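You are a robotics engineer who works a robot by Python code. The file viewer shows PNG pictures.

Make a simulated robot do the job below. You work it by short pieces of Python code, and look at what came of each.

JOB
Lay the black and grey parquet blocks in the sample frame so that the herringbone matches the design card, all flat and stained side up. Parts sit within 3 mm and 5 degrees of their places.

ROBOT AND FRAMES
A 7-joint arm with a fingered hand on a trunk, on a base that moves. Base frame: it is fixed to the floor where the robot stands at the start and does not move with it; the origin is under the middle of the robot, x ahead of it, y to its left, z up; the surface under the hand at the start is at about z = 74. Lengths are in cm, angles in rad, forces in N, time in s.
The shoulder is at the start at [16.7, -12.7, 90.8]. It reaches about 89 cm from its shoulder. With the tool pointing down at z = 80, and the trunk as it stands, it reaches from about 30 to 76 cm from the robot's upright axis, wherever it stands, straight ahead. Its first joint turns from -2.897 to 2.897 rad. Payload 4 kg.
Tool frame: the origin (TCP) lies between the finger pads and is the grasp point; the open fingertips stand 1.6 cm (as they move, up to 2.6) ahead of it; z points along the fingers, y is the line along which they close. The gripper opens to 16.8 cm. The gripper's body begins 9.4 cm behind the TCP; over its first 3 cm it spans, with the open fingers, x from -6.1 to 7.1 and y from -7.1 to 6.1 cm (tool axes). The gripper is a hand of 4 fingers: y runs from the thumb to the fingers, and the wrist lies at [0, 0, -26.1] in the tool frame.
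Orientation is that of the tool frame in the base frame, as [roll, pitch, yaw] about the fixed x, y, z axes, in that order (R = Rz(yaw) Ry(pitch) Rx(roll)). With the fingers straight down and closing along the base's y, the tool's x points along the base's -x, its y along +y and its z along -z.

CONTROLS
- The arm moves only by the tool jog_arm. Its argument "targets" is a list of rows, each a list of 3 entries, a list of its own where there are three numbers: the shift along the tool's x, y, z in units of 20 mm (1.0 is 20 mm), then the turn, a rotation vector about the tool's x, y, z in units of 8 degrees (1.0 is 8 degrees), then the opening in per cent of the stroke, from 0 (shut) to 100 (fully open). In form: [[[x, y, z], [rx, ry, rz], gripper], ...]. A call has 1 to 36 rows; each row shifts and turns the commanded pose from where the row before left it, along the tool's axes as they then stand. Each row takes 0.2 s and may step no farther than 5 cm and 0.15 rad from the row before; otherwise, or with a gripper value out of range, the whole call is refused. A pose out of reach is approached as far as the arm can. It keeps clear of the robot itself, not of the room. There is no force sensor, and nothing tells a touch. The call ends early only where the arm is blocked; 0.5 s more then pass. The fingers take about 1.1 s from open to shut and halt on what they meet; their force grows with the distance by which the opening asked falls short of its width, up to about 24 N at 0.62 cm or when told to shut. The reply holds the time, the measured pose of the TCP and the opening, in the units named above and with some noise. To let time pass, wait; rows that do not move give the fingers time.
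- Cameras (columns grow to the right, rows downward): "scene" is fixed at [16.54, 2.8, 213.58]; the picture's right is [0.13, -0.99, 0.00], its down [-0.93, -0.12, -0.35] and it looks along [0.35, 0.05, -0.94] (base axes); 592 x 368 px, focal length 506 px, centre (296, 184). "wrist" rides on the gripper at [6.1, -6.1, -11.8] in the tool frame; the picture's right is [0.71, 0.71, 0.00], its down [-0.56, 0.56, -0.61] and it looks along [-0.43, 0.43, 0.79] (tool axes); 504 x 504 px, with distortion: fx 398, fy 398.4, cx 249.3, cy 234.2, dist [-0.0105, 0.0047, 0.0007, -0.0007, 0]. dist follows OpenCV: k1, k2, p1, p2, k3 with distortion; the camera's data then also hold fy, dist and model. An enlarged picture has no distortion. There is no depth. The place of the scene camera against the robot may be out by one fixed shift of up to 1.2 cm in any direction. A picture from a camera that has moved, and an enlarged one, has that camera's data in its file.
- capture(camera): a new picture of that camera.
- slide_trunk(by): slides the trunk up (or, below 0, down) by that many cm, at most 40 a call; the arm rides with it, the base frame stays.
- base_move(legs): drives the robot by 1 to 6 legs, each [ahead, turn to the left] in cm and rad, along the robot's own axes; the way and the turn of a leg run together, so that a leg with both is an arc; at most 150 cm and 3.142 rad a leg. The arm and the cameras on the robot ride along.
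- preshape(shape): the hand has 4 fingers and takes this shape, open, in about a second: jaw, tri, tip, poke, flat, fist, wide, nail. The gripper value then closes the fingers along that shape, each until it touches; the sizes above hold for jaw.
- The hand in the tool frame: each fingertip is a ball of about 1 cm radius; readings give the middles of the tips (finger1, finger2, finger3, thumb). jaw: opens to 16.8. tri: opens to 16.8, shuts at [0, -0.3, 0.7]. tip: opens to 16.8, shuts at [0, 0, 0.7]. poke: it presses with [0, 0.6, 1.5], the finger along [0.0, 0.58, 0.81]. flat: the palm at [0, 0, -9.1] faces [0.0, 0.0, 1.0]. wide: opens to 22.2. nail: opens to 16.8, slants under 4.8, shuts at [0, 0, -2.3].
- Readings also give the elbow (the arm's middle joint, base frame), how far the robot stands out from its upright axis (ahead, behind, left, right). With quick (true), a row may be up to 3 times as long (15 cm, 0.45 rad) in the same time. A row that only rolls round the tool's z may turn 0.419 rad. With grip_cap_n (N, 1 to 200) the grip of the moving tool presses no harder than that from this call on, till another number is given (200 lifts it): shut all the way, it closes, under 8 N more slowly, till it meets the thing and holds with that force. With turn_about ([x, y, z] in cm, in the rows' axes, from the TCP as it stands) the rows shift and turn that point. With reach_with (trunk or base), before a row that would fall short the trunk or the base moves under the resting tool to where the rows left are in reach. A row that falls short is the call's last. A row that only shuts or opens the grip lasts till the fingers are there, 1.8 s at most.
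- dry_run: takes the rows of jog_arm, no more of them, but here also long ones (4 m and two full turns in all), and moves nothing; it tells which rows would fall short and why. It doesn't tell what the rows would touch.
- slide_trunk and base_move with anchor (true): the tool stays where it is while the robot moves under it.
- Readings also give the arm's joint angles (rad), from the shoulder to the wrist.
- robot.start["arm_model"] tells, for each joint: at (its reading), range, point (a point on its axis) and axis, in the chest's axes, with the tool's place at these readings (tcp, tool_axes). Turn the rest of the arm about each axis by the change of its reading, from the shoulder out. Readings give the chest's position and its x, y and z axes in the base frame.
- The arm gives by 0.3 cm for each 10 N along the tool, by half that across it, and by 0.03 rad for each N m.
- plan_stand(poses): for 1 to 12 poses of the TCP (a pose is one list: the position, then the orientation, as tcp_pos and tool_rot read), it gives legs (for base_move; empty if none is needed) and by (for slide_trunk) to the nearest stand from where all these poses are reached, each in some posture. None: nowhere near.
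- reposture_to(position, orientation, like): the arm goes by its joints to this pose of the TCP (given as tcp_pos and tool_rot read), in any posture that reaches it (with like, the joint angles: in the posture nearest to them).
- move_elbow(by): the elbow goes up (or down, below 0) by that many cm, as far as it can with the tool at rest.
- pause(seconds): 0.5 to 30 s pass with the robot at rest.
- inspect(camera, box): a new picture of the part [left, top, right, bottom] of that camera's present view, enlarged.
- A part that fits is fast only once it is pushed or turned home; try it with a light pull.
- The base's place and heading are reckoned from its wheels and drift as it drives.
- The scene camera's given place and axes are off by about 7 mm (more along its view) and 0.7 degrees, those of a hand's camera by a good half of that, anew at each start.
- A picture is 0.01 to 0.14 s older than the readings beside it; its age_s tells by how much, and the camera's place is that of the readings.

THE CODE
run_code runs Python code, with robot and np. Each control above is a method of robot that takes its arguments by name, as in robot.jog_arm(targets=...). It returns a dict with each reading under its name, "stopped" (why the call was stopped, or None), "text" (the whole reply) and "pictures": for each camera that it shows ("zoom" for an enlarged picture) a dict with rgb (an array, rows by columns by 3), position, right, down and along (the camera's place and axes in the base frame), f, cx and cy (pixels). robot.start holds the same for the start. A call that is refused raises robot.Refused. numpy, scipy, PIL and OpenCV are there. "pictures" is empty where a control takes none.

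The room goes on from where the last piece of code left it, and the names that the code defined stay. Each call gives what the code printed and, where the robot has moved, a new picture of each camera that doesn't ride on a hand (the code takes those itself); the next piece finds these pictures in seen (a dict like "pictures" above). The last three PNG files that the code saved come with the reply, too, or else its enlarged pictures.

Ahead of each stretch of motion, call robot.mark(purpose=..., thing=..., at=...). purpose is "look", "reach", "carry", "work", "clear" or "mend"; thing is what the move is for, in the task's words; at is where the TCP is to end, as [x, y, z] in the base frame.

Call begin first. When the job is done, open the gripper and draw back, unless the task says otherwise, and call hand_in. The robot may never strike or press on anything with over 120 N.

Request:
begin()

```text
The code runs in /workdir/runs/start0.
time: 0.0
tcp_pos: [44.32, -3.41, 102.72]
tool_rot: [-3.141, -0.001, 3.141]
opening: 16.79
shape: jaw
fingertips: [[9.33, 0.07, 0.7], [0.01, 9.28, 0.73], [-9.31, -0.03, 0.63], [0.0, -9.21, 0.79]]
joint angles: [0.867, -1.096, -0.103, 1.676, -0.38, 1.569, -0.962]
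elbow: [17.57, -12.69, 125.14]
trunk travel left (down, up): [-47.2, 11.8]
robot x, y, heading: [0.09, -0.39, 0.002]
stands out: [54.8, 25.5, 26.7, 26.7]
chest position: [0.04, 0.05, 98.77]
chest axes: [[1.0, 0.0, 0.0], [0.0, 1.0, 0.0], [0.0, 0.0, 1.0]]
at 0 s; pictures: scene
```

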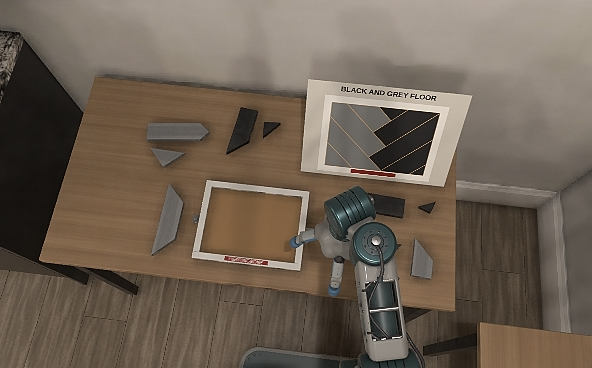

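```python
import numpy as np, cv2, json
from PIL import Image
print({k:(v if k!='pictures' else None) for k,v in robot.start.items()})
def save(p,n): Image.fromarray(np.asarray(p['rgb']).astype(np.uint8)).save(n)
r=robot.inspect(camera='scene',box=[295,70,480,195]); card=r['pictures']['zoom']; save(card,'card.png')
print({k:v for k,v in card.items() if k!='rgb'}, card['rgb'].shape)
r=robot.inspect(camera='scene',box=[130,90,330,280]); save(r['pictures']['zoom'],'left.png')
r=robot.capture(camera='wrist'); w0=r['pictures']['wrist']; save(w0,'w.png'); print({k:v for k,v in w0.items() if k!='rgb'})
```

```text
{'stopped': None, 'text': 'time: 0.0\ntcp_pos: [44.32, -3.41, 102.72]\ntool_rot: [-3.141, -0.001, 3.141]\nopening: 16.79\nshape: jaw\nfingertips: [[9.33, 0.07, 0.7], [0.01, 9.28, 0.73], [-9.31, -0.03, 0.63], [0.0, -9.21, 0.79]]\njoint angles: [0.867, -1.096, -0.103, 1.676, -0.38, 1.569, -0.962]\nelbow: [17.57, -12.69, 125.14]\ntrunk travel left (down, up): [-47.2, 11.8]\nrobot x, y, heading: [0.09, -0.39, 0.002]\nstands out: [54.8, 25.5, 26.7, 26.7]\nchest position: [0.04, 0.05, 98.77]\nchest axes: [[1.0, 0.0, 0.0], [0.0, 1.0, 0.0], [0.0, 0.0, 1.0]]', 'time': 0.0, 'tcp_pos': [44.32, -3.41, 102.72], 'tool_rot': [-3.141, -0.001, 3.141], 'opening': 16.79, 'shape': 'jaw', 'fingertips': [[9.33, 0.07, 0.7], [0.01, 9.28, 0.73], [-9.31, -0.03, 0.63], [0.0, -9.21, 0.79]], 'joint angles': [0.867, -1.096, -0.103, 1.676, -0.38, 1.569, -0.962], 'elbow': [17.57, -12.69, 125.14], 'trunk travel left (down, up)': [-47.2, 11.8], 'robot x, y, heading': [0.09, -0.39, 0.002], 'stands out': [54.8, 25.5, 26.7, 26.7], 'chest position': [0.04, 0.05, 98.77], 'chest axes': [[1.0, 0.0, 0.0], [0.0, 1.0, 0.0], [0.0, 0.0, 1.0]], 'pictures': None, 'arm_model': {'at': [0.86691, -1.09607, -0.1035, 1.67569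, -0.38083, 1.5694, -0.96098], 'range': [[-2.86234, 2.86234], [-2.35619, 2.35619], [-1.46608, 2.05949], [0.03491, 2.56563], [-1.46608, 1.46608], [-2.00713, 2.00713], [-3.00197, 3.00197]], 'point': [[6.0, 0.0, -15.97], [16.74, -12.66, -7.97], [16.74, -12.66, 0.01], [17.59, -12.46, 26.46], [38.19, -7.65, 30.03], [44.33, -3.36, 30.02], [44.33, -3.36, 23.02]], 'axis': [[0.0, 0.0, -1.0], [0.0, 0.0, -1.0], [-0.227, 0.9739, 0.0], [-0.227, 0.9739, 0.0], [-0.0014, -0.0003, -1.0], [-0.5728, 0.8197, 0.0005], [-0.0002, 0.0005, -1.0]], 'slides': [False, False, False, False, False, False, False], 'tcp': [44.32, -3.35, 3.94], 'tool_axes': [[-1.0, 0.0, 0.0002], [0.0, 1.0, 0.0005], [-0.0002, 0.0005, -1.0]]}}
{'position': array([ 16.54,   2.8 , 213.58]), 'right': array([ 0.1296, -0.9916,  0.    ]), 'down': array([-0.9275, -0.1212, -0.3537]), 'along': array([ 0.3507,  0.0458, -0.9354]), 'f': 1488.3, 'cx': 26.6, 'cy': 335.6, 'age_s': 0.079} (368, 592, 3)
{'position': array([ 38.22,  -9.48, 114.51]), 'right': array([-7.068e-01,  7.074e-01,  1.000e-04]), 'down': array([0.5576, 0.557 , 0.6155]), 'along': array([ 0.4354,  0.4351, -0.7881]), 'f': 398.0, 'cx': 249.3, 'cy': 234.2, 'fy': 398.4, 'dist': array([-0.0105,  0.0047,  0.0007, -0.0007,  0.    ]), 'model': 'radial', 'age_s': 0.09}
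at 0 s; pictures: card.png, left.png, w.png
```

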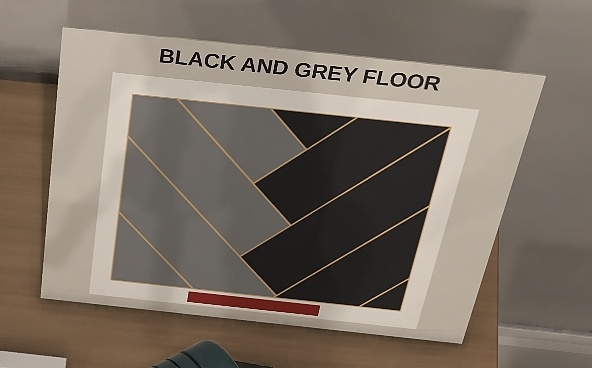

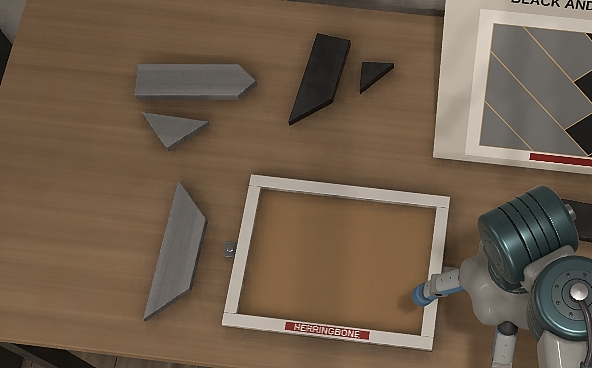

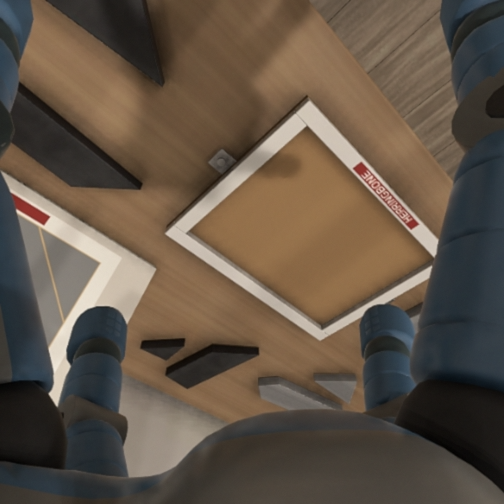

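```python
def zoom(cam,box,n=None):
    r=robot.inspect(camera=cam,box=box); p=r['pictures']['zoom']
    if n: save(p,n)
    return p
z_card=zoom('scene',[315,90,450,180],'a.png')
z_right=zoom('scene',[340,180,470,300],'b.png')
z_frame=zoom('scene',[175,170,325,280],'c.png')
```

```text
at 0 s; pictures: a.png, b.png, c.png
```

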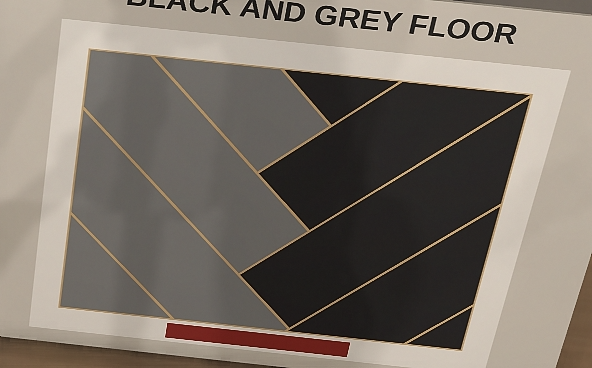

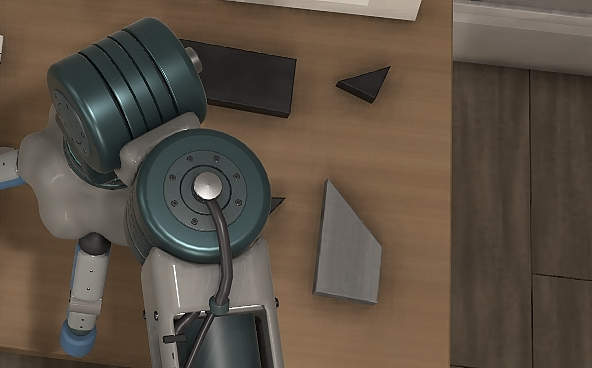

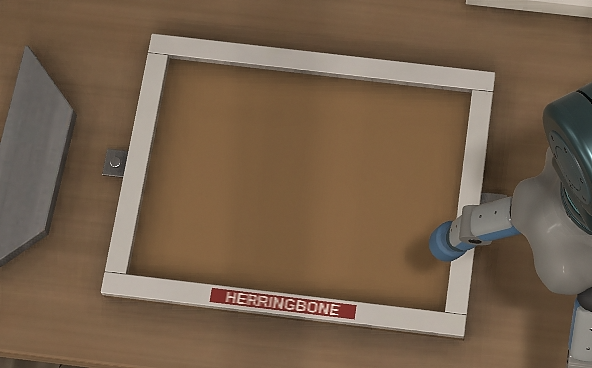

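```python
from scipy.spatial.transform import Rotation as Rot
from scipy.optimize import least_squares
def ray(p,uv):
    uv=np.atleast_2d(np.array(uv,float))
    fx=p['f']; fy=p.get('fy',fx)
    if 'dist' in p and p['dist'] is not None:
        K=np.array([[fx,0,p['cx']],[0,fy,p['cy']],[0,0,1.]])
        n=cv2.undistortPoints(uv.reshape(-1,1,2),K,np.array(p['dist'],float)).reshape(-1,2)
    else: n=np.c_[(uv[:,0]-p['cx'])/fx,(uv[:,1]-p['cy'])/fy]
    return n[:,:1]*np.array(p['right'])+n[:,1:]*np.array(p['down'])+np.array(p['along'])
def bp(p,uv,z):
    d=ray(p,uv); o=np.array(p['position'],float)
    return o+d*((z-o[2])/d[:,2])[:,None]
def proj(p,X):
    X=np.atleast_2d(np.array(X,float))-np.array(p['position'],float)
    c=np.c_[X@np.array(p['right']),X@np.array(p['down']),X@np.array(p['along'])]
    x=c[:,0]/c[:,2]; y=c[:,1]/c[:,2]
    if 'dist' in p and p['dist'] is not None:
        k1,k2,p1,p2,k3=p['dist']; r2=x*x+y*y; k=1+k1*r2+k2*r2**2+k3*r2**3
        x,y=x*k+2*p1*x*y+p2*(r2+2*x*x), y*k+p1*(r2+2*y*y)+2*p2*x*y
    return np.c_[x*p['f']+p['cx'],y*p.get('fy',p['f'])+p['cy']]
def ortho(p,x0,x1,y0,y1,z,s=20):
    # picture: up = +x, left = +y
    xs=x1-(np.arange(int((x1-x0)*s))+.0)/s; ys=y1-(np.arange(int((y1-y0)*s))+.0)/s
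    X,Y=np.meshgrid(xs,ys,indexing='ij')
    uv=proj(p,np.c_[X.ravel(),Y.ravel(),np.full(X.size,z)]).reshape(X.shape+(2,)).astype(np.float32)
    return cv2.remap(np.asarray(p['rgb']).astype(np.uint8),uv[...,0],uv[...,1],cv2.INTER_CUBIC)
def tri(obs):
    A=np.zeros((3,3));b=np.zeros(3)
    for p,uv in obs:
        d=ray(p,uv)[0]; d/=np.linalg.norm(d); M=np.eye(3)-np.outer(d,d); A+=M; b+=M@np.array(p['position'])
    X=np.linalg.solve(A,b); return X,[np.round(proj(p,X)[0]-uv,1) for p,uv in obs]
np.set_printoptions(precision=3,suppress=True,linewidth=150)
for a,b in [((152,34),(325,339)),((495,72),(166,232)),((465,337),(308,97))]:
    print(tri([(z_frame,a),(w0,b)]))
print(bp(z_frame,[(152,34),(495,72),(465,337),(101,294)],75.5))
print(bp(z_frame,[(168,55),(473,89),(445,311),(127,274)],75.5))
S={}
S['G3']=zoom('scene',[130,110,229,172],'a.png')
S['B2']=zoom('scene',[205,100,304,162],'b.png')
S['G2']=zoom('scene',[110,178,239,259],'c.png')
```

```text
(array([66.338, 35.654, 75.074]), [array([ 0.4, -0.6]), array([ 0.4, -0.2])])
(array([67.125,  5.097, 74.613]), [array([ 3.8, -2.8]), array([ 3.3, -0.3])])
(array([43.941,  5.104, 72.448]), [array([ 0. , -1.1]), array([ 0.6, -0.8])])
[[66.117 35.574 75.5  ]
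 [66.498  5.376 75.5  ]
 [43.253  5.039 75.5  ]
 [42.893 35.345 75.5  ]]
[[64.369 33.816 75.5  ]
 [64.699  7.075 75.5  ]
 [45.173  6.945 75.5  ]
 [44.826 33.543 75.5  ]]
at 0 s; pictures: a.png, b.png, c.png
```

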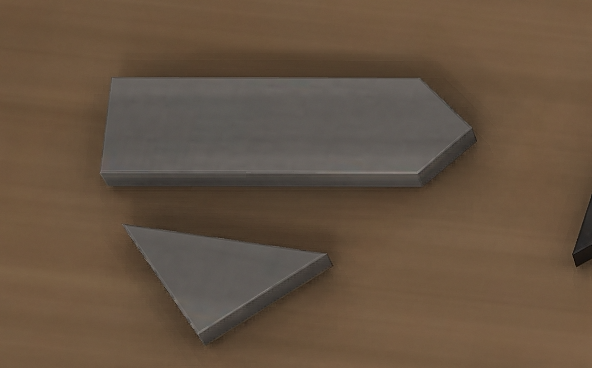

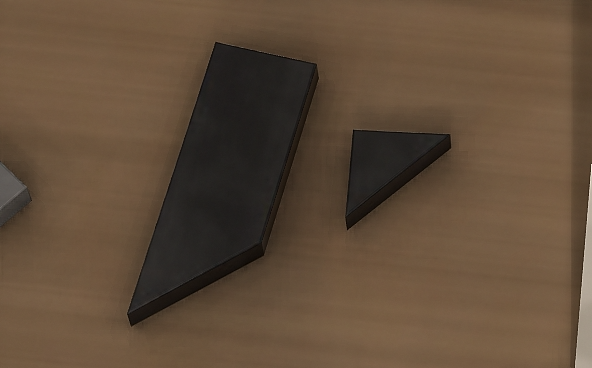

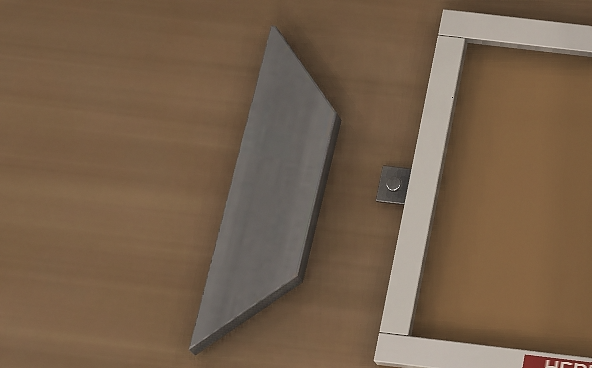

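```python
img=np.asarray(z_card['rgb']).astype(np.float32)
from scipy.ndimage import map_coordinates, gaussian_filter
gold=img[...,0]-img[...,2]
def fit_ridge(a,b,im,w=4,n=40,trim=.12):
    a=np.array(a,float);b=np.array(b,float);d=(b-a)/np.linalg.norm(b-a);nn=np.array([-d[1],d[0]]);P=[]
    for t in np.linspace(trim,1-trim,n):
        c=a+(b-a)*t; s=np.linspace(-w,w,41); q=c+s[:,None]*nn
        v=map_coordinates(im,[q[:,1],q[:,0]],order=1); v=np.clip(v-(v.max()*.5+.5*max(v[0],v[-1])),0,None)
        if v.sum()>0:P.append(c+nn*(v@s)/v.sum())
    P=np.array(P); m=P.mean(0); u=np.linalg.svd(P-m)[2][1]
    return np.r_[u,-u@m]
def isect(l1,l2):
    x=np.cross(l1,l2); return x[:2]/x[2]
TL,TR,BR,BL=(90,49),(532,95),(462,350),(60,306)
L={k:fit_ridge(a,b,gold) for k,(a,b) in dict(top=(TL,TR),right=(TR,BR),bot=(BR,BL),left=(BL,TL),g1=((71,212),(173,319)),g2=((84,108),(289,329)),g3=((152,56),(309,231)),g4=((283,70),(331,126)),b1=((401,82),(259,173)),b2=((532,95),(240,273)),b3=((501,205),(289,329)),b4=((473,305),(404,344))).items()}
C=np.array([isect(L['left'],L['top']),isect(L['right'],L['top']),isect(L['right'],L['bot']),isect(L['left'],L['bot'])]); print(C)
W,Hh=26.7,19.5
H=cv2.getPerspectiveTransform(C.astype(np.float32),np.float32([[0,Hh],[W,Hh],[W,0],[0,0]]))
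def hp(x): y=H@np.r_[x,1]; return y[:2]/y[2]
for a,b in [('g1','left'),('g1','bot'),('g2','left'),('g2','bot'),('g3','top'),('g3','b2'),('g2','b2'),('g4','top'),('g4','b1'),('g3','b1'),('b1','top'),('b2','top'),('b2','right'),('b3','right'),('b3','bot'),('b3','g2'),('b4','right'),('b4','bot')]:
    print(a,b,hp(isect(L[a],L[b])))
M=np.array([[20,0,30],[0,-20,Hh*20+30],[0,0,1]])@H
Image.fromarray(cv2.warpPerspective(np.asarray(z_card['rgb']),M,(600,450))).save('a.png')
Image.fromarray(ortho(seen['scene'] if 'scene' in seen else robot.start['pictures']['scene'],30,100,-45,75,75.2,8)).save('b.png')
```

```text
[[ 89.211  48.557]
 [531.795  93.772]
 [461.024 349.943]
 [ 58.521 306.565]]
g1 left [0.    7.573]
g1 bot [ 7.636 -0.   ]
g2 left [ 0.    15.404]
g2 bot [15.502 -0.   ]
g3 top [ 3.772 19.5  ]
g3 b2 [15.265  8.052]
g2 b2 [11.332  4.144]
g4 top [11.636 19.5  ]
g4 b1 [15.266 15.885]
g3 b1 [11.327 11.975]
b1 top [18.908 19.5  ]
b2 top [26.783 19.5  ]
b2 right [26.7   19.418]
b3 right [26.7   11.578]
b3 bot [15.043 -0.   ]
b3 g2 [15.273  0.228]
b4 right [26.7    3.746]
b4 bot [22.913 -0.   ]
at 0 s; pictures: a.png, b.png
```

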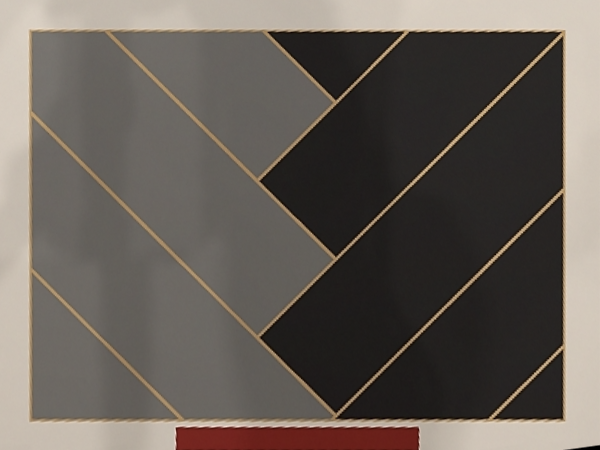

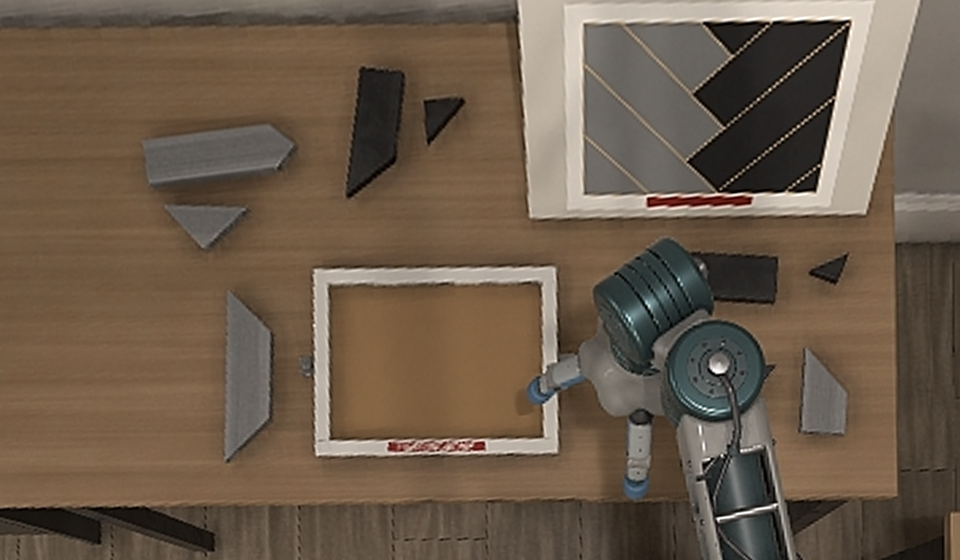

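```python
def fit_edge(im,a,b,w=3,n=30,trim=.15):
    a=np.array(a,float);b=np.array(b,float);d=(b-a)/np.linalg.norm(b-a);nn=np.array([-d[1],d[0]])
    ts=np.linspace(trim,1-trim,n); s=np.arange(-w,w+.01,.1)
    G=[]
    for t in ts:
        q=a+(b-a)*t+s[:,None]*nn
        g=0
        for c in range(3):
            v1=map_coordinates(im[...,c],[q[:,1]+nn[1]*.5,q[:,0]+nn[0]*.5],order=1); v0=map_coordinates(im[...,c],[q[:,1]-nn[1]*.5,q[:,0]-nn[0]*.5],order=1)
            g=g+(v1-v0)**2
        G.append(np.sqrt(g))
    G=np.array(G); P=[]
    for t,g in zip(ts,G):
        i=g.argmax(); P.append((t,s[i]))
    P=np.array(P)
    r=least_squares(lambda x:x[0]+x[1]*(P[:,0]-.5)-P[:,1],[np.median(P[:,1]),0],loss='cauchy',f_scale=.3).x
    A=a+nn*(r[0]-.5*r[1]);B=b+nn*(r[0]+.5*r[1])
    l=np.cross(np.r_[A,1],np.r_[B,1]); return l/np.linalg.norm(l[:2])
def refine(p,pts,w=3):
    im=gaussian_filter(np.asarray(p['rgb']).astype(np.float32),(.7,.7,0)); n=len(pts)
    Ls=[fit_edge(im,pts[i],pts[(i+1)%n],w) for i in range(n)]
    return np.array([isect(Ls[i-1],Ls[i]) for i in range(n)])
def desc(P):
    P=np.array(P)[:,:2]; e=np.roll(P,-1,0)-P
    print(' pts',P.round(2).tolist()); print(' len',np.linalg.norm(e,axis=1).round(2),' ang',np.degrees(np.arctan2(e[:,1],e[:,0])).round(1))
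obs0={'G3':(S['G3'],[(112,78),(421,78),(472,127),(417,173),(100,173)]),
'G1':(S['G3'],[(123,225),(327,253),(199,334)]),
'B2':(S['B2'],[(216,42),(317,64),(262,243),(128,314)]),
'B1':(S['B2'],[(353,130),(450,134),(346,217)]),
'G2':(S['G2'],[(273,26),(336,112),(298,274),(190,349)]),
'G4':(z_right,[(327,178),(380,245),(376,299),(313,292)]),
'B5':(z_right,[(336,82),(389,66),(372,97)]),
'Fo':(z_frame,[(152,34),(495,72),(465,337),(101,294)]),
'Fi':(z_frame,[(168,55),(473,89),(445,311),(127,274)])}
meas0={}
for k,(p,pts) in obs0.items():
    q=refine(p,pts,2.5); P=bp(p,q,75.2); meas0[k]=P; print(k); desc(P)
# thickness
for p,a,b in [(S['G3'],(417,173),(419,186)),(S['B2'],(128,314),(131,326)),(S['B2'],(346,217),(347,230))]:
    T=bp(p,a,75.2)[0]
    print([ (h,(proj(p,T-[0,0,h])[0]-b).round(1)) for h in (1.0,1.2,1.4)])
```

```text
G3
 pts [[82.45, 57.06], [84.41, 41.23], [81.94, 38.06], [79.01, 40.34], [76.94, 56.35]]
 len [15.95  4.02  3.71 16.15  5.56]  ang [ -82.9 -128.   142.2   97.4    7.3]
G1
 pts [[74.31, 54.62], [74.04, 43.99], [68.87, 49.46]]
 len [10.64  7.53  7.49]  ang [-91.5 133.3  43.5]
B2
 pts [[91.54, 29.87], [90.95, 24.39], [80.52, 25.57], [75.58, 31.68]]
 len [ 5.51 10.5   7.86 16.06]  ang [-96.1 173.6 128.9  -6.5]
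B1
 pts [[87.38, 21.95], [87.78, 16.99], [82.42, 21.58]]
 len [4.98 7.06 4.98]  ang [-85.4 139.4   4.2]
G2
 pts [[63.96, 46.48], [58.51, 41.08], [47.72, 41.27], [42.37, 46.79]]
 len [ 7.67 10.8   7.68 21.59]  ang [-135.2  179.   134.1   -0.8]
G4
 pts [[56.65, -25.79], [50.89, -30.92], [45.82, -30.68], [46.12, -25.2]]
 len [ 7.71  5.07  5.49 10.55]  ang [-138.3  177.3   86.8   -3.2]
B5
 pts [[66.2, -26.39], [68.34, -31.19], [64.94, -29.82]]
 len [5.25 3.67 3.65]  ang [-66.  158.1  69.8]
Fo
 pts [[66.34, 35.73], [66.59, 5.38], [43.37, 5.17], [43.08, 35.53]]
 len [30.35 23.22 30.36 23.26]  ang [ -89.5 -179.5   90.6    0.5]
Fi
 pts [[64.54, 33.97], [64.82, 7.17], [45.15, 7.01], [44.88, 33.77]]
 len [26.79 19.67 26.76 19.66]  ang [ -89.4 -179.5   90.6    0.6]
[(1.0, array([ 1.6, -4.4])), (1.2, array([ 2.3, -2.7])), (1.4, array([ 2.9, -1. ]))]
[(1.0, array([-0.4, -3.8])), (1.2, array([ 0.2, -2.2])), (1.4, array([ 0.7, -0.6]))]
[(1.0, array([ 0.3, -4.3])), (1.2, array([ 0.5, -2.6])), (1.4, array([ 0.8, -0.9]))]
at 0 s; pictures: none, as the robot has not moved
```

```python
wz1=zoom('wrist',[155,85,335,265],'a.png')
wz2=zoom('wrist',[130,290,370,420],'b.png')
wz3=zoom('wrist',[0,0,200,200],'c.png')
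print({k:v for k,v in wz1.items() if k!='rgb'},wz1['rgb'].shape)
r=robot.capture(camera='wrist'); print(r['text'])
for i in range(4):
    r=robot.capture(camera='wrist'); print(r.get('tcp_pos'),r.get('tool_rot'),r['pictures']['wrist']['position'],r['pictures']['wrist']['along'])
```

```text
{'position': array([ 38.22,  -9.48, 114.51]), 'right': array([-0.707,  0.707,  0.   ]), 'down': array([0.558, 0.557, 0.616]), 'along': array([ 0.435,  0.435, -0.788]), 'f': 1112.0, 'cx': 263.7, 'cy': 417.8, 'age_s': 0.09} (504, 504, 3)
taken
None None [ 38.22  -9.48 114.51] [ 0.435  0.435 -0.788]
None None [ 38.22  -9.48 114.51] [ 0.435  0.435 -0.788]
None None [ 38.22  -9.48 114.51] [ 0.435  0.435 -0.788]
None None [ 38.22  -9.48 114.51] [ 0.435  0.435 -0.788]
at 0 s; pictures: a.png, b.png, c.png
```

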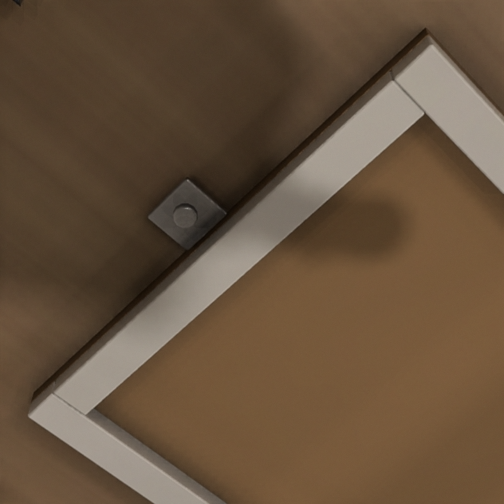

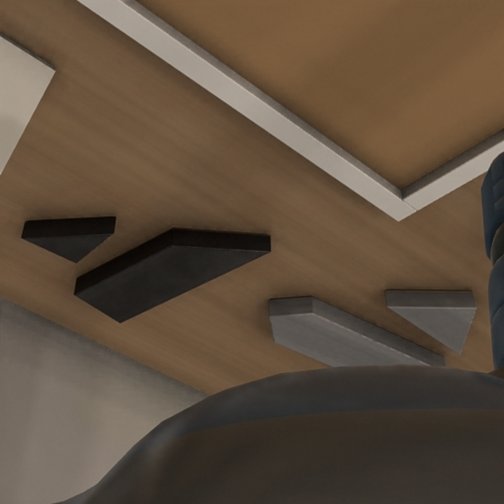

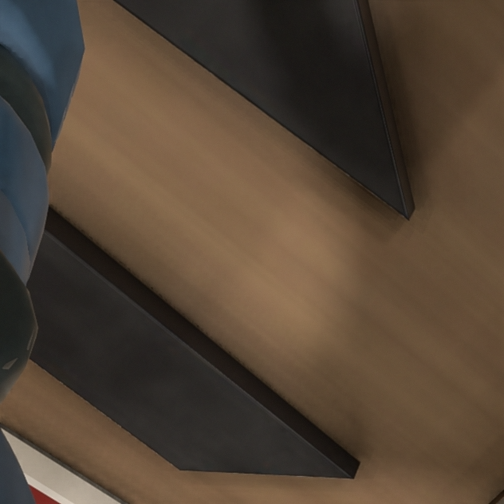

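```python
def zc(cam,c,n=None,k=6):
    if cam=='wrist': w=h=504/k
    else: w,h=592/k,368/k
    W_,H_=(504,504) if cam=='wrist' else (592,368)
    l=min(max(c[0]-w/2,0),W_-w); t=min(max(c[1]-h/2,0),H_-h)
    return zoom(cam,[int(round(l)),int(round(t)),int(round(l)+np.ceil(w)),int(round(t)+np.ceil(h))],n)
wc1=zc('wrist',(322,325),'a.png')
sc1=zc('scene',(225,200),'b.png')
sc2=zc('scene',(215,250),'c.png')
print(sc1['f'],wc1['f'])
```

```text
3000.6 2381.6
at 0 s; pictures: a.png, b.png, c.png
```

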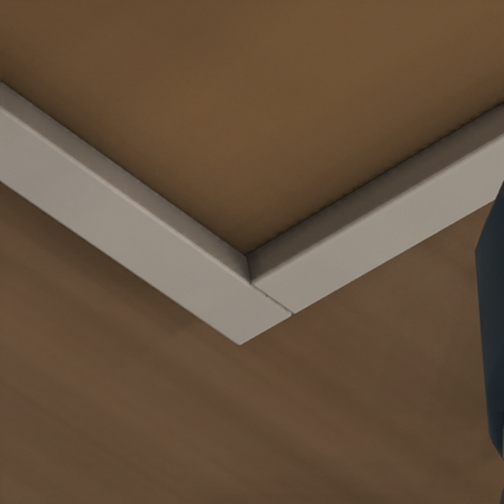

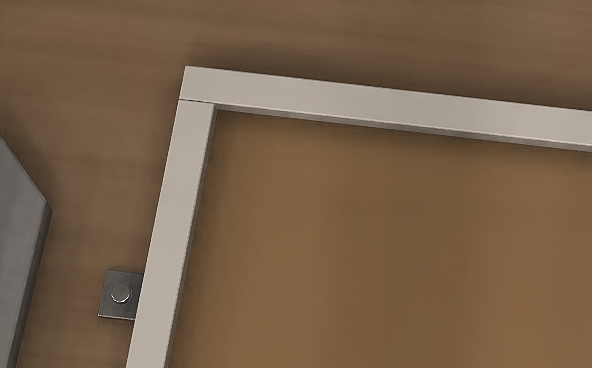

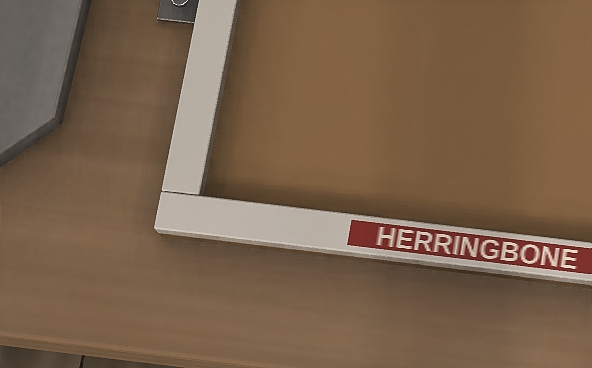

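```python
def hgt(p,a,b,z=75.2):
    T=bp(p,a,z)[0]; r=least_squares(lambda h:proj(p,T-[0,0,h[0]])[0]-b,[1.]); return T,r.x,r.fun
print('frame inner',hgt(wc1,(251,284),(246,254)))
print('frame inner scene',hgt(sc1,(214,103),(217,110)))
print('B2',hgt(wz2,(271,252),(271,235)), hgt(wz2,(115,232),(115,216)))
print('B3 tip',hgt(wz3,(353,479),(360,462)))
print('frame outer',hgt(wz1,(431,39),(427,29)),hgt(wz1,(28,414),(32,400)),hgt(sc2,(154,228),(157,234)))
print(bp(wz3,[(353,479),(180,469),(50,230),(28,358),(408,217),(115,0),(358,0)],75.5))
print(bp(z_right,[(297,59),(289,113),(190,41),(210,102),(285,198)],75.5))
print(bp(wz2,[(271,252),(173,246),(76,294),(122,322)],75.5), meas0['B2'])
print(bp(wz1,[(431,39),(28,414),(425,115),(87,414)],75.2),bp(wc1,[(241,345),(251,284)],75.2))
am=robot.start['arm_model']
def fk(q,chest=(0,0,98.77)):
    T=np.eye(4)
    for i in range(7):
        a=np.array(am['axis'][i]);a/=np.linalg.norm(a);p=np.array(am['point'][i]);R=Rot.from_rotvec(a*(q[i]-am['at'][i])).as_matrix()
        A=np.eye(4);A[:3,:3]=R;A[:3,3]=p-R@p;T=T@A
    E=np.eye(4);E[:3,:3]=np.array(am['tool_axes']).T;E[:3,3]=am['tcp'];T=T@E;T[:3,3]+=chest;return T
pts=[[80.5,48.5,77.5],[85,28,77.5],[86,20,77.5],[72.5,49,77.5],[53,44,77.5],[66.5,-29,77.5],[50,-28,77.5],[47,9,77.5]]
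print(robot.plan_stand(poses=[p+[3.1415,0,3.1415] for p in pts])['text'])
print(robot.plan_stand(poses=[p+[3.1415,0,3.1415] for p in pts[:5]])['text'])
print(robot.plan_stand(poses=[p+[3.1415,0,3.1415] for p in pts[4:]+[[62,31,77.5]]])['text'])
```

```text
frame inner (array([65.338, 33.485, 75.2  ]), array([0.974]), array([-0.459,  0.082]))
frame inner scene (array([64.499, 33.906, 75.2  ]), array([0.97]), array([ 0.156, -0.07 ]))
B2 (array([76.622, 31.208, 75.2  ]), array([1.592]), array([-0.427,  0.01 ])) (array([83.286, 20.934, 75.2  ]), array([1.462]), array([2.366, 0.361]))
B3 tip (array([64.291, -1.271, 75.2  ]), array([1.527]), array([-0.023, -0.01 ]))
frame outer (array([43.701,  4.38 , 75.2  ]), array([1.064]), array([ 0.491, -0.168])) (array([67.237,  4.611, 75.2  ]), array([1.048]), array([-0.184, -0.05 ])) (array([43.08 , 35.479, 75.2  ]), array([1.027]), array([ 1.307, -1.159]))
[[ 64.092  -1.334  75.5  ]
 [ 69.201  -7.197  75.5  ]
 [ 63.071 -16.251  75.5  ]
 [ 68.834 -14.483  75.5  ]
 [ 52.871  -6.742  75.5  ]
 [ 54.091 -18.206  75.5  ]
 [ 48.258 -12.367  75.5  ]]
[[ 67.739 -22.35   75.5  ]
 [ 62.33  -21.898  75.5  ]
 [ 68.23  -12.221  75.5  ]
 [ 62.447 -14.539  75.5  ]
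 [ 54.193 -21.985  75.5  ]]
[[76.329 30.898 75.5  ]
 [81.142 24.989 75.5  ]
 [91.628 23.694 75.5  ]
 [92.199 29.039 75.5  ]] [[91.537 29.866 75.2  ]
 [90.954 24.39  75.2  ]
 [80.521 25.567 75.2  ]
 [75.581 31.685 75.2  ]]
[[43.701  4.38  75.2  ]
 [67.237  4.611 75.2  ]
 [45.667  6.399 75.2  ]
 [65.372  6.478 75.2  ]] [[67.111 35.283 75.2  ]
 [65.338 33.485 75.2  ]]
legs: [[0.0, 0.541], [43.73, 0.0], [0.0, -0.279]]
by: -20.0
legs: [[0.0, 0.927], [37.5, 0.0], [0.0, -0.927]]
by: 10.0
legs: [[0.0, 0.785], [21.21, 0.0], [0.0, -0.785]]
by: 0.0
at 0 s; pictures: scene
```

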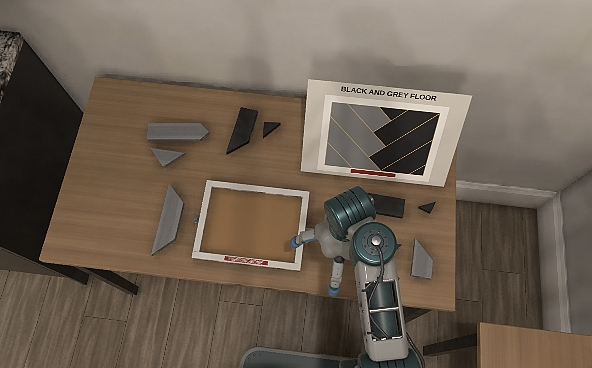

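```python
sc=seen['scene']
zb=zoom('scene',[220,270,480,368],'a.png')
zl=zoom('scene',[20,220,260,368],'b.png')
print('table corners',bp(sc,[(39,260),(454,312),(97,76),(457,130)],74))
print('leg feet',bp(sc,[(135,293),(412,340)],0))
for z in (20,30): print('base',bp(sc,[(243,360),(255,348),(360,358)],z))
print('card bottom',bp(card,[(41,297),(462,343)],74.2))
print('side table',bp(sc,[(480,323),(591,340)],74))
lo=np.array(am['range'])[:,0];hi=np.array(am['range'])[:,1]
def Rdown(yaw): return Rot.from_euler('xyz',[np.pi,0,np.pi+yaw]).as_matrix()
def ik(p,R,q0,chest=(0,0,98.77)):
    def f(q):
        T=fk(q,chest); return np.r_[T[:3,3]-p,20*Rot.from_matrix(T[:3,:3]@R.T).as_rotvec(),.01*(q-q0)]
    r=least_squares(f,np.clip(q0,lo+.02,hi-.02),bounds=(lo+.01,hi-.01)); return r.x,np.linalg.norm(r.fun[:6])
q0=np.array(am['at'])
for cz in (98.77,104,110):
    for d in (66,70,72,74,76,78):
        q,e=ik(np.array([d,0,77.]),Rdown(0),np.array([.1,-.1,1,.6,0,1.5,0]),(0,0,cz)); print(cz,d,q.round(2),round(e,2))
```

```text
table corners [[ 37.064  77.874  74.   ]
 [ 37.832 -37.35   74.   ]
 [ 97.356  77.808  74.   ]
 [ 92.9   -37.175  74.   ]]
leg feet [[ 39.642  73.627   0.   ]
 [ 35.803 -42.01    0.   ]]
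base [[ 19.134  22.471  20.   ]
 [ 23.78   18.82   20.   ]
 [ 25.302 -19.442  20.   ]]
base [[ 19.     21.455  30.   ]
 [ 23.406  17.992  30.   ]
 [ 24.849 -18.293  30.   ]]
card bottom [[ 73.122   8.721  74.2  ]
 [ 73.651 -33.622  74.2  ]]
side table [[ 35.846 -44.301  74.   ]
 [ 35.261 -73.405  74.   ]]
98.77 66 [ 0.54 -0.72  0.75  1.39  0.    1.   -1.39] 0.0
98.77 70 [ 0.47 -0.62  0.88  1.15  0.    1.11 -1.42] 0.0
98.77 72 [ 0.42 -0.55  0.96  1.01  0.    1.17 -1.44] 0.0
98.77 74 [ 0.36 -0.47  1.05  0.85  0.    1.25 -1.46] 0.0
98.77 76 [ 0.26 -0.34  1.15  0.65  0.    1.34 -1.49] 0.0
98.77 78 [-0.    0.    1.36  0.26 -0.    1.52 -1.57] 0.15
104 66 [ 0.54 -0.73  0.86  1.4   0.    0.88 -1.39] 0.0
104 70 [ 0.47 -0.63  0.98  1.16  0.    1.   -1.42] 0.0
104 72 [ 0.43 -0.56  1.05  1.02  0.    1.06 -1.44] 0.0
104 74 [ 0.36 -0.48  1.14  0.86  0.    1.14 -1.46] 0.0
104 76 [ 0.27 -0.35  1.24  0.67  0.    1.24 -1.49] 0.0
104 78 [-0.    0.    1.45  0.26  0.    1.43 -1.57] 0.05
110 66 [ 0.54 -0.72  1.    1.37  0.    0.77 -1.39] 0.0
110 70 [ 0.47 -0.62  1.12  1.13  0.    0.89 -1.42] 0.0
110 72 [ 0.42 -0.55  1.19  0.99  0.    0.97 -1.44] 0.0
110 74 [ 0.35 -0.46  1.27  0.82  0.    1.05 -1.46] 0.0
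110 76 [ 0.24 -0.32  1.38  0.61  0.    1.15 -1.5 ] 0.0
110 78 [-0.    0.    1.56  0.26  0.    1.31 -1.57] 0.31
at 0 s; pictures: a.png, b.png
```

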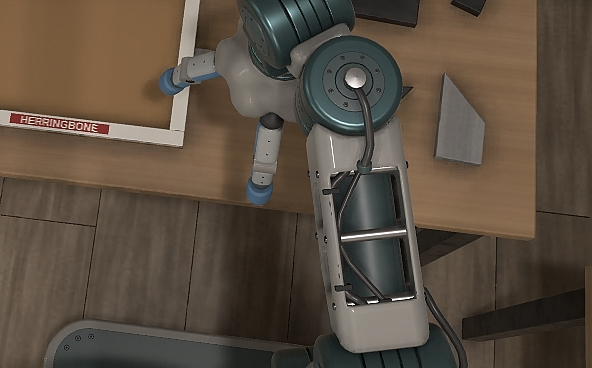

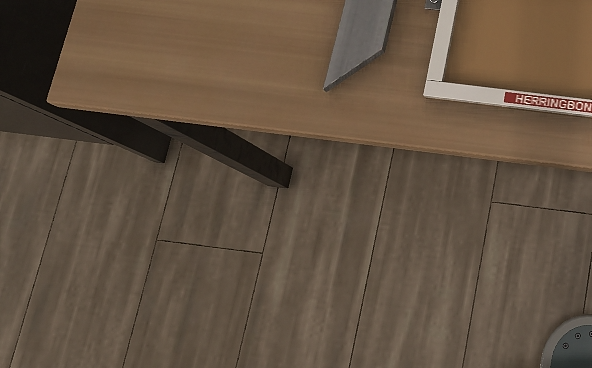

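```python
wa=zc('wrist',(135,55),'a.png'); wb=zc('wrist',(105,160),'b.png')
zc2=zc('scene',(380,135),'c.png')
```

```text
at 0 s; pictures: a.png, b.png, c.png
```

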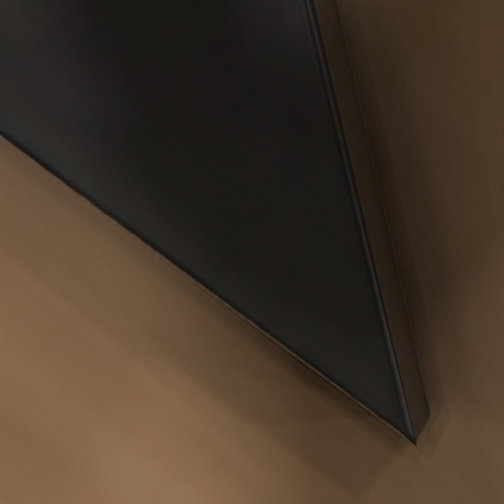

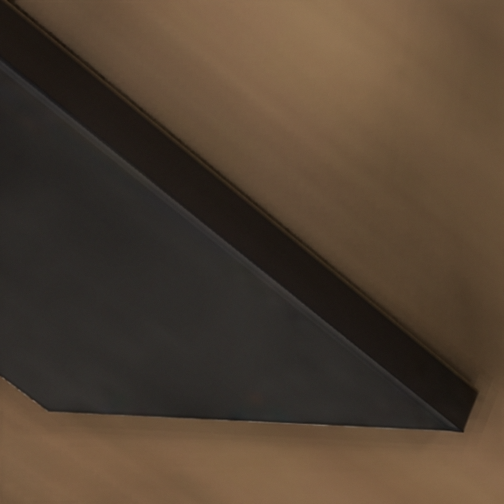

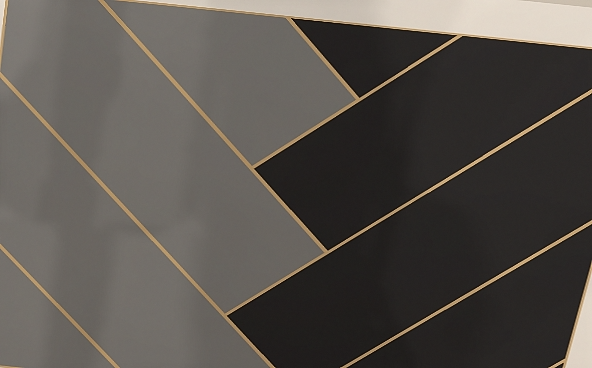

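```python
def zavg(cam,c,n=3,k=6):
    ps=[zc(cam,c,None,k) for i in range(n)]
    p=dict(ps[0]); p['rgb']=np.mean([np.asarray(q['rgb'],np.float32) for q in ps],0); return p
def zat(cam,ref,X,n=3,k=6): return zavg(cam,proj(ref,X)[0],n,k)
def edge_samples(p,A,B,w=3,step=4,trim=.08,sig=.7,minc=3):
    # returns image points found on the edge A-B (3D), with contrast
    if '_im' not in p: p['_im']=gaussian_filter(np.asarray(p['rgb'],np.float32),(sig,sig,0))
    im=p['_im']; a,b=proj(p,[A,B]); Lp=np.linalg.norm(b-a); n=int(np.clip(Lp/step,4,80))
    ts=np.linspace(trim,1-trim,n); c=proj(p,np.array(A)+ts[:,None]*(np.array(B)-np.array(A)))
    d=(b-a)/Lp; nn=np.array([-d[1],d[0]])
    ok=(c[:,0]>w+2)&(c[:,1]>w+2)&(c[:,0]<im.shape[1]-w-3)&(c[:,1]<im.shape[0]-w-3)
    c=c[ok]
    if len(c)==0: return np.zeros((0,2)),np.zeros(0)
    s=np.arange(-w-.5,w+.51,.125); q=c[:,None,:]+s[None,:,None]*nn
    v=np.stack([sum(map_coordinates(im[...,k],[q[...,1]+o*d[1],q[...,0]+o*d[0]],order=1) for o in (-1.5,0,1.5))/3 for k in range(3)],-1)
    g=np.linalg.norm(v[:,8:]-v[:,:-8],axis=-1); s2=s[4:-4]
    g=gaussian_filter(g,(0,2.5),mode='nearest'); i=g.argmax(1); gm=g.max(1); ok=(i>0)&(i<len(s2)-1)&(gm>minc)
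    return (c+s2[i][:,None]*nn)[ok],gm[ok]
def fitpoly(ps,P,z,w=2.5,it=2):
    P=np.array(P)[:,:2].copy(); n=len(P)
    for _ in range(it):
        Ls=[]
        for i in range(n):
            A=np.r_[P[i],z];B=np.r_[P[(i+1)%n],z]; Q=[]
            for p in ps:
                uv,g=edge_samples(p,A,B,w)
                if len(uv): Q.append(bp(p,uv,z)[:,:2])
            Q=np.vstack(Q); d=(B-A)[:2]; Ln=np.linalg.norm(d); d/=Ln; nn=np.array([-d[1],d[0]])
            t=(Q-A[:2])@d/Ln-.5; o=(Q-A[:2])@nn
            r=least_squares(lambda x:x[0]+x[1]*t-o,[np.median(o),0],loss='cauchy',f_scale=.015).x
            a=A[:2]+nn*(r[0]-.5*r[1]);b=B[:2]+nn*(r[0]+.5*r[1]); Ls.append(np.cross(np.r_[a,1],np.r_[b,1]))
        P=np.array([isect(Ls[i-1],Ls[i]) for i in range(n)])
    return P
meas1={};SZ={}
for k in ['G3','G1','B2','B1','G2','G4','B5']:
    P=bp(sc,proj(sc,meas0[k]),75.5); c=P.mean(0)
    ps=[zat('scene',sc,c)] if k!='G2' else [zat('scene',sc,c+[4,0,0]),zat('scene',sc,c-[4,0,0])]
    SZ[k]=ps; meas1[k]=fitpoly(ps,P,75.5); print(k); desc(meas1[k])
P=bp(sc,proj(sc,meas0['Fo']),75.0); SZ['F']=[zat('scene',sc,.75*x+.25*P.mean(0)) for x in P]
for k in ['Fo','Fi']:
    meas1[k]=fitpoly(SZ['F'],bp(sc,proj(sc,meas0[k]),75.0),75.0); print(k); desc(meas1[k])
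```

```text
G3
 pts [[82.24, 56.93], [84.26, 41.2], [81.83, 37.96], [78.9, 40.23], [76.83, 56.24]]
 len [15.86  4.05  3.71 16.15  5.46]  ang [ -82.7 -126.8  142.3   97.4    7.3]
G1
 pts [[74.17, 54.48], [73.92, 43.89], [68.76, 49.35]]
 len [10.59  7.51  7.45]  ang [-91.4 133.4  43.5]
B2
 pts [[91.39, 29.81], [90.79, 24.33], [80.36, 25.52], [75.46, 31.62]]
 len [ 5.51 10.5   7.83 16.03]  ang [-96.2 173.5 128.8  -6.5]
B1
 pts [[87.23, 21.91], [87.63, 16.98], [82.25, 21.55]]
 len [4.95 7.05 4.99]  ang [-85.5 139.6   4.2]
G2
 pts [[63.86, 46.36], [58.41, 40.99], [47.64, 41.17], [42.27, 46.74]]
 len [ 7.65 10.77  7.73 21.59]  ang [-135.4  179.   134.    -1. ]
G4
 pts [[56.53, -25.76], [50.81, -30.89], [45.72, -30.62], [46.05, -25.14]]
 len [ 7.68  5.1   5.49 10.49]  ang [-138.1  176.9   86.6   -3.4]
B5
 pts [[66.07, -26.35], [68.18, -31.1], [64.8, -29.8]]
 len [5.2  3.62 3.68]  ang [-66.1 158.9  69.9]
Fo
 pts [[66.37, 35.75], [66.66, 5.37], [43.41, 5.15], [43.11, 35.55]]
 len [30.38 23.26 30.4  23.26]  ang [ -89.4 -179.5   90.6    0.5]
Fi
 pts [[64.59, 33.94], [64.86, 7.17], [45.18, 6.98], [44.91, 33.77]]
 len [26.78 19.68 26.79 19.68]  ang [ -89.4 -179.5   90.6    0.5]
at 0 s; pictures: 064_zoom.png, 065_zoom.png, 066_zoom.png
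```

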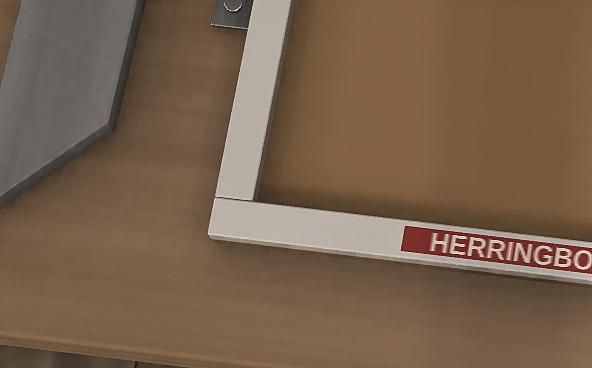

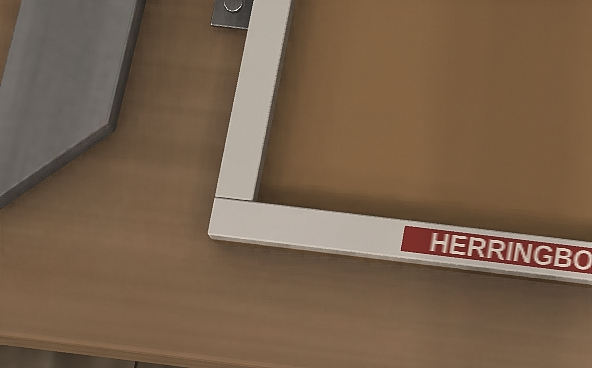

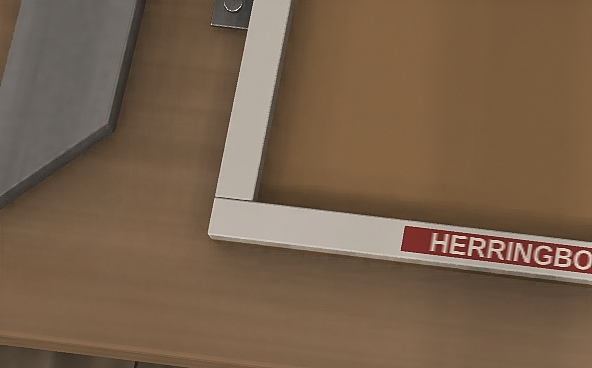

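```python
st=robot.start
def Rof(e): return Rot.from_euler('xyz',e).as_matrix()
R0=Rof(st['tool_rot']);p0=np.array(st['tcp_pos'])
tips=np.array(st['fingertips'])@R0.T+p0
print(proj(w0,tips))
f2=zavg('wrist',(387,335),3,4); f3=zavg('wrist',(97,335),3,4)
def draw_ball(p,C,r,im,col=(255,255,0)):
    o=np.array(p['position']);d=C-o;D=np.linalg.norm(d);d=d/D;a=np.cross(d,[0,0,1.]);a/=np.linalg.norm(a);b=np.cross(d,a)
    t=np.linspace(0,2*np.pi,60);X=C-d*r*r/D+r*np.sqrt(1-r*r/D/D)*(np.cos(t)[:,None]*a+np.sin(t)[:,None]*b)
    for u in proj(p,X): cv2.circle(im,tuple(np.round(u).astype(int)),1,col,-1)
ims=[]
for p,i in ((f3,2),(f2,1)):
    im=np.clip(p['rgb'],0,255).astype(np.uint8).copy(); draw_ball(p,tips[i],.95,im); ims.append(im)
Image.fromarray(np.hstack(ims)).save('a.png')
b=bp(card,[(41,297),(462,343)],74.2)
for z in (90,93,96,99):
    t=bp(card,[(62,28),(546,76)],z); print(z,t,np.linalg.norm(t[0]-t[1]),np.linalg.norm(b[0]-b[1]))
print(np.array([w0['right'],w0['down'],w0['along']])@R0, (w0['position']-p0)@R0)
```

```text
[[485.212  18.328]
 [384.748 322.027]
 [111.558 323.785]
 [ 18.108  18.674]]
90 [[ 94.715   9.574  90.   ]
 [ 95.425 -36.679  90.   ]] 46.25830677958134 42.34673723568464
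93 [[ 92.817   9.409  93.   ]
 [ 93.51  -35.721  93.   ]] 45.13535063506973 42.34673723568464
96 [[ 90.919   9.245  96.   ]
 [ 91.595 -34.762  96.   ]] 44.01239449055813 42.34673723568464
99 [[ 89.022   9.08   99.   ]
 [ 89.68  -33.804  99.   ]] 42.889438346046525 42.34673723568464
[[ 0.707  0.707  0.   ]
 [-0.557  0.557 -0.616]
 [-0.436  0.436  0.787]] [  6.108  -6.081 -11.78 ]
at 0 s; pictures: a.png
```

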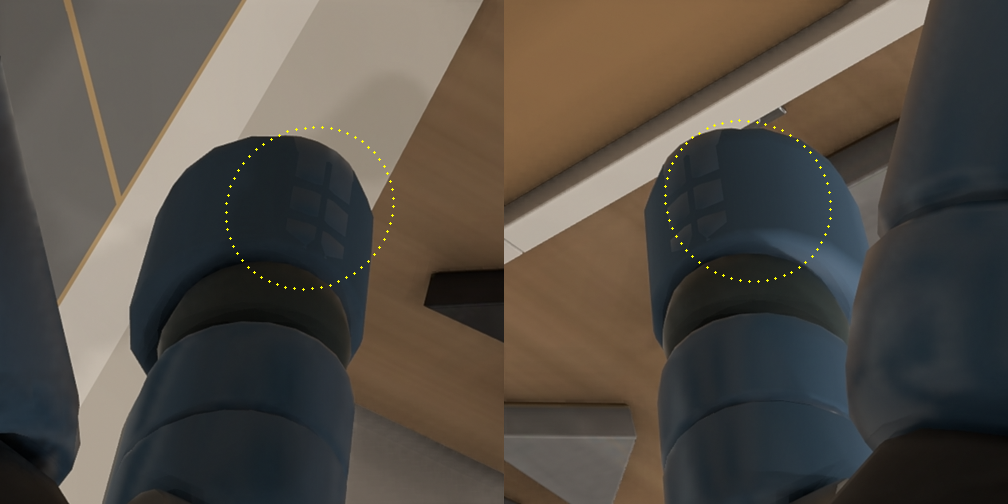

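```python
from scipy.spatial.transform import Slerp
from scipy.interpolate import PchipInterpolator
CMD={'p':np.array(st['tcp_pos'],float),'R':Rof(st['tool_rot']),'g':100.}
LOG=[]
def Rd(deg): return Rdown(np.radians(deg))
def yaw_of(R): return np.degrees(np.arctan2(-R[0,1],R[1,1]))
def rows_from(poses):
    p,R=CMD['p'].copy(),CMD['R'].copy(); rows=[]
    for pn,Rn,g in poses:
        rows.append([(R.T@(pn-p)/2).tolist(),(Rot.from_matrix(R.T@Rn).as_rotvec()/np.radians(8)).tolist(),float(g)]); p,R=pn,Rn
    return rows
def path(wps,R1=None,g=None,v=3.2,w=.125,rot=(0,1),gr=(0,.6),nmin=2,dyaw=None):
    # smooth path through position waypoints; turn and grip blend on the way
    P=np.array([CMD['p']]+[np.array(x,float) for x in wps]); R0=CMD['R']; R1=R0 if R1 is None else R1
    g0=CMD['g']; g=g0 if g is None else g
    d=np.r_[0,np.cumsum(np.linalg.norm(np.diff(P,axis=0),axis=1)+1e-6)]
    f=PchipInterpolator(d/d[-1],P)
    if dyaw is None: dyaw=(yaw_of(R1)-yaw_of(R0)+180)%360-180
    Rz=lambda a:Rot.from_euler('z',a,degrees=True).as_matrix()
    rest=Rot.from_matrix((Rz(dyaw)@R0).T@R1).as_rotvec()
    def ease(t,a=.25):
        vm=1/(1-a); return np.where(t<a,vm*t*t/(2*a),np.where(t>1-a,1-vm*(1-t)**2/(2*a),vm*(t-a/2)))
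    for n in range(nmin,73):
        t=np.arange(1,n+1)/n; s=ease(t); ps=f(s)
        u=ease(np.clip((t-rot[0])/(rot[1]-rot[0]),0,1),.15)
        Rs=[Rz(dyaw*k)@R0@Rot.from_rotvec(rest*k).as_matrix() for k in u]
        dp=np.linalg.norm(np.diff(np.vstack([P[0],ps]),axis=0),axis=1).max()
        dr=max(np.linalg.norm(Rot.from_matrix(a.T@b).as_rotvec()) for a,b in zip([R0]+Rs[:-1],Rs))
        if dp<=v and dr<=w: break
    gs=g0+(g-g0)*np.clip((t-gr[0])/(gr[1]-gr[0]),0,1)
    return list(zip(ps,Rs,gs))
RD=None
def show(r):
    print('t',r['time'],'tcp',r['tcp_pos'],'rot',r['tool_rot'],'open',r['opening'],'stop',r['stopped'])
    print('  cmd',CMD['p'],'err',np.array(r['tcp_pos'])-CMD['p'],'rerr',Rot.from_matrix(Rof(r['tool_rot'])@CMD['R'].T).as_rotvec().round(4),'q',r['joint angles'])
    print('  tips',r['fingertips'],'chest',r['chest position'],'base',r['robot x, y, heading'])
def run(poses,**kw):
    global RD
    while poses:
        part,poses=poses[:36],poses[36:]
        r=robot.jog_arm(targets=rows_from(part),**kw); CMD['p'],CMD['R'],CMD['g']=part[-1][0].copy(),part[-1][1].copy(),part[-1][2]
        RD=r; LOG.append((CMD['p'].copy(),CMD['R'].copy(),CMD['g'],{k:v for k,v in r.items() if k!='pictures'}))
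        if r['stopped']: print('STOPPED',r['text']); break
    show(r); return r
def dry(poses):
    print(len(poses),robot.dry_run(targets=rows_from(poses[:36]))['text'])
def pct(w): return w/16.8*100
pl=path([[57,-19,91],[66.2,-29.3,83.5]],Rd(-88.5),pct(4.6),rot=(0,.85))
dry(pl)
```

```text
18 every row is in reach
fingertips at the last pose, as now bent (base frame): [[66.0, -19.9, 82.8], [75.5, -28.9, 82.8], [66.5, -38.5, 82.8], [56.9, -29.4, 82.8]]
at 0 s; pictures: scene
```

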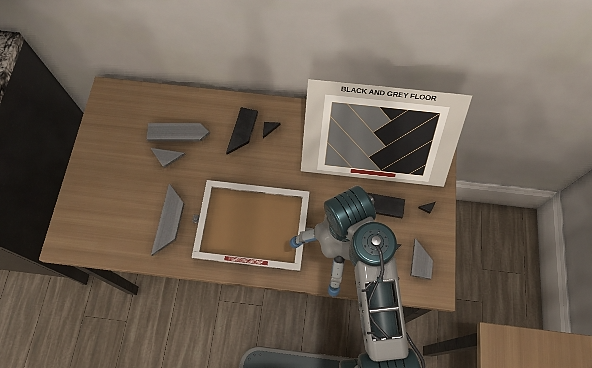

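```python
import time
VIEWS={}
def snap(name,k=3,fn='w.png'):
    full=robot.capture(camera='wrist')['pictures']['wrist']; s=504//k
    tiles=[zoom('wrist',[i*s,j*s,(i+1)*s,(j+1)*s]) for j in range(k) for i in range(k)]
    VIEWS[name]=dict(full=full,tiles=tiles,rd=(LOG[-1][3] if LOG else st),cmd=(CMD['p'].copy(),CMD['R'].copy(),CMD['g']))
    big=np.vstack([np.hstack([np.asarray(tiles[j*k+i]['rgb']) for i in range(k)]) for j in range(k)])
    if fn: Image.fromarray(big).resize((1008,1008),Image.LANCZOS).save(fn)
    return VIEWS[name]
t0=time.time(); snap('v0',fn=None); print(time.time()-t0)
robot.mark(purpose='reach',thing='small black triangle block',at=[66.2,-29.3,77.0])
r=robot.preshape(shape='tip'); print(r['text'])
pl=path([[57,-19,91],[66.2,-29.3,83.5]],Rd(-88.5),pct(4.6),rot=(0,.85))
run(pl); snap('B5_pre')
```

```text
4.950104475021362
time: 0.9
tcp_pos: [44.32, -3.41, 102.72]
tool_rot: [-3.141, -0.001, 3.141]
opening: 16.79
shape: tip
fingertips: [[11.98, -0.01, -0.86], [0.01, 9.28, 0.73], [-12.0, 0.07, -0.85], [0.0, -9.21, 0.79]]
joint angles: [0.867, -1.096, -0.103, 1.676, -0.38, 1.569, -0.962]
elbow: [17.57, -12.69, 125.14]
trunk travel left (down, up): [-47.2, 11.8]
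robot x, y, heading: [0.09, -0.39, 0.002]
stands out: [57.6, 25.5, 26.7, 26.7]
chest position: [0.04, 0.05, 98.77]
chest axes: [[1.0, 0.0, 0.0], [0.0, 1.0, 0.0], [0.0, 0.0, 1.0]]
t 5.0 tcp [66.2, -29.12, 83.38] rot [-3.141, -0.007, 1.594] open 4.62 stop None
  cmd [ 66.2 -29.3  83.5] err [ 0.    0.18 -0.12] rerr [ 0.007  0.001 -0.003] q [0.972, -0.67, 1.044, 0.62, -0.047, 1.48, -0.281]
  tips [[12.44, 0.06, -1.31], [-0.04, 3.24, 0.69], [-12.4, -0.09, -1.26], [0.02, -3.3, 0.59]] chest [0.12, 0.05, 98.5] base [0.09, -0.39, 0.002]
at 5 s; pictures: scene, w.png
```

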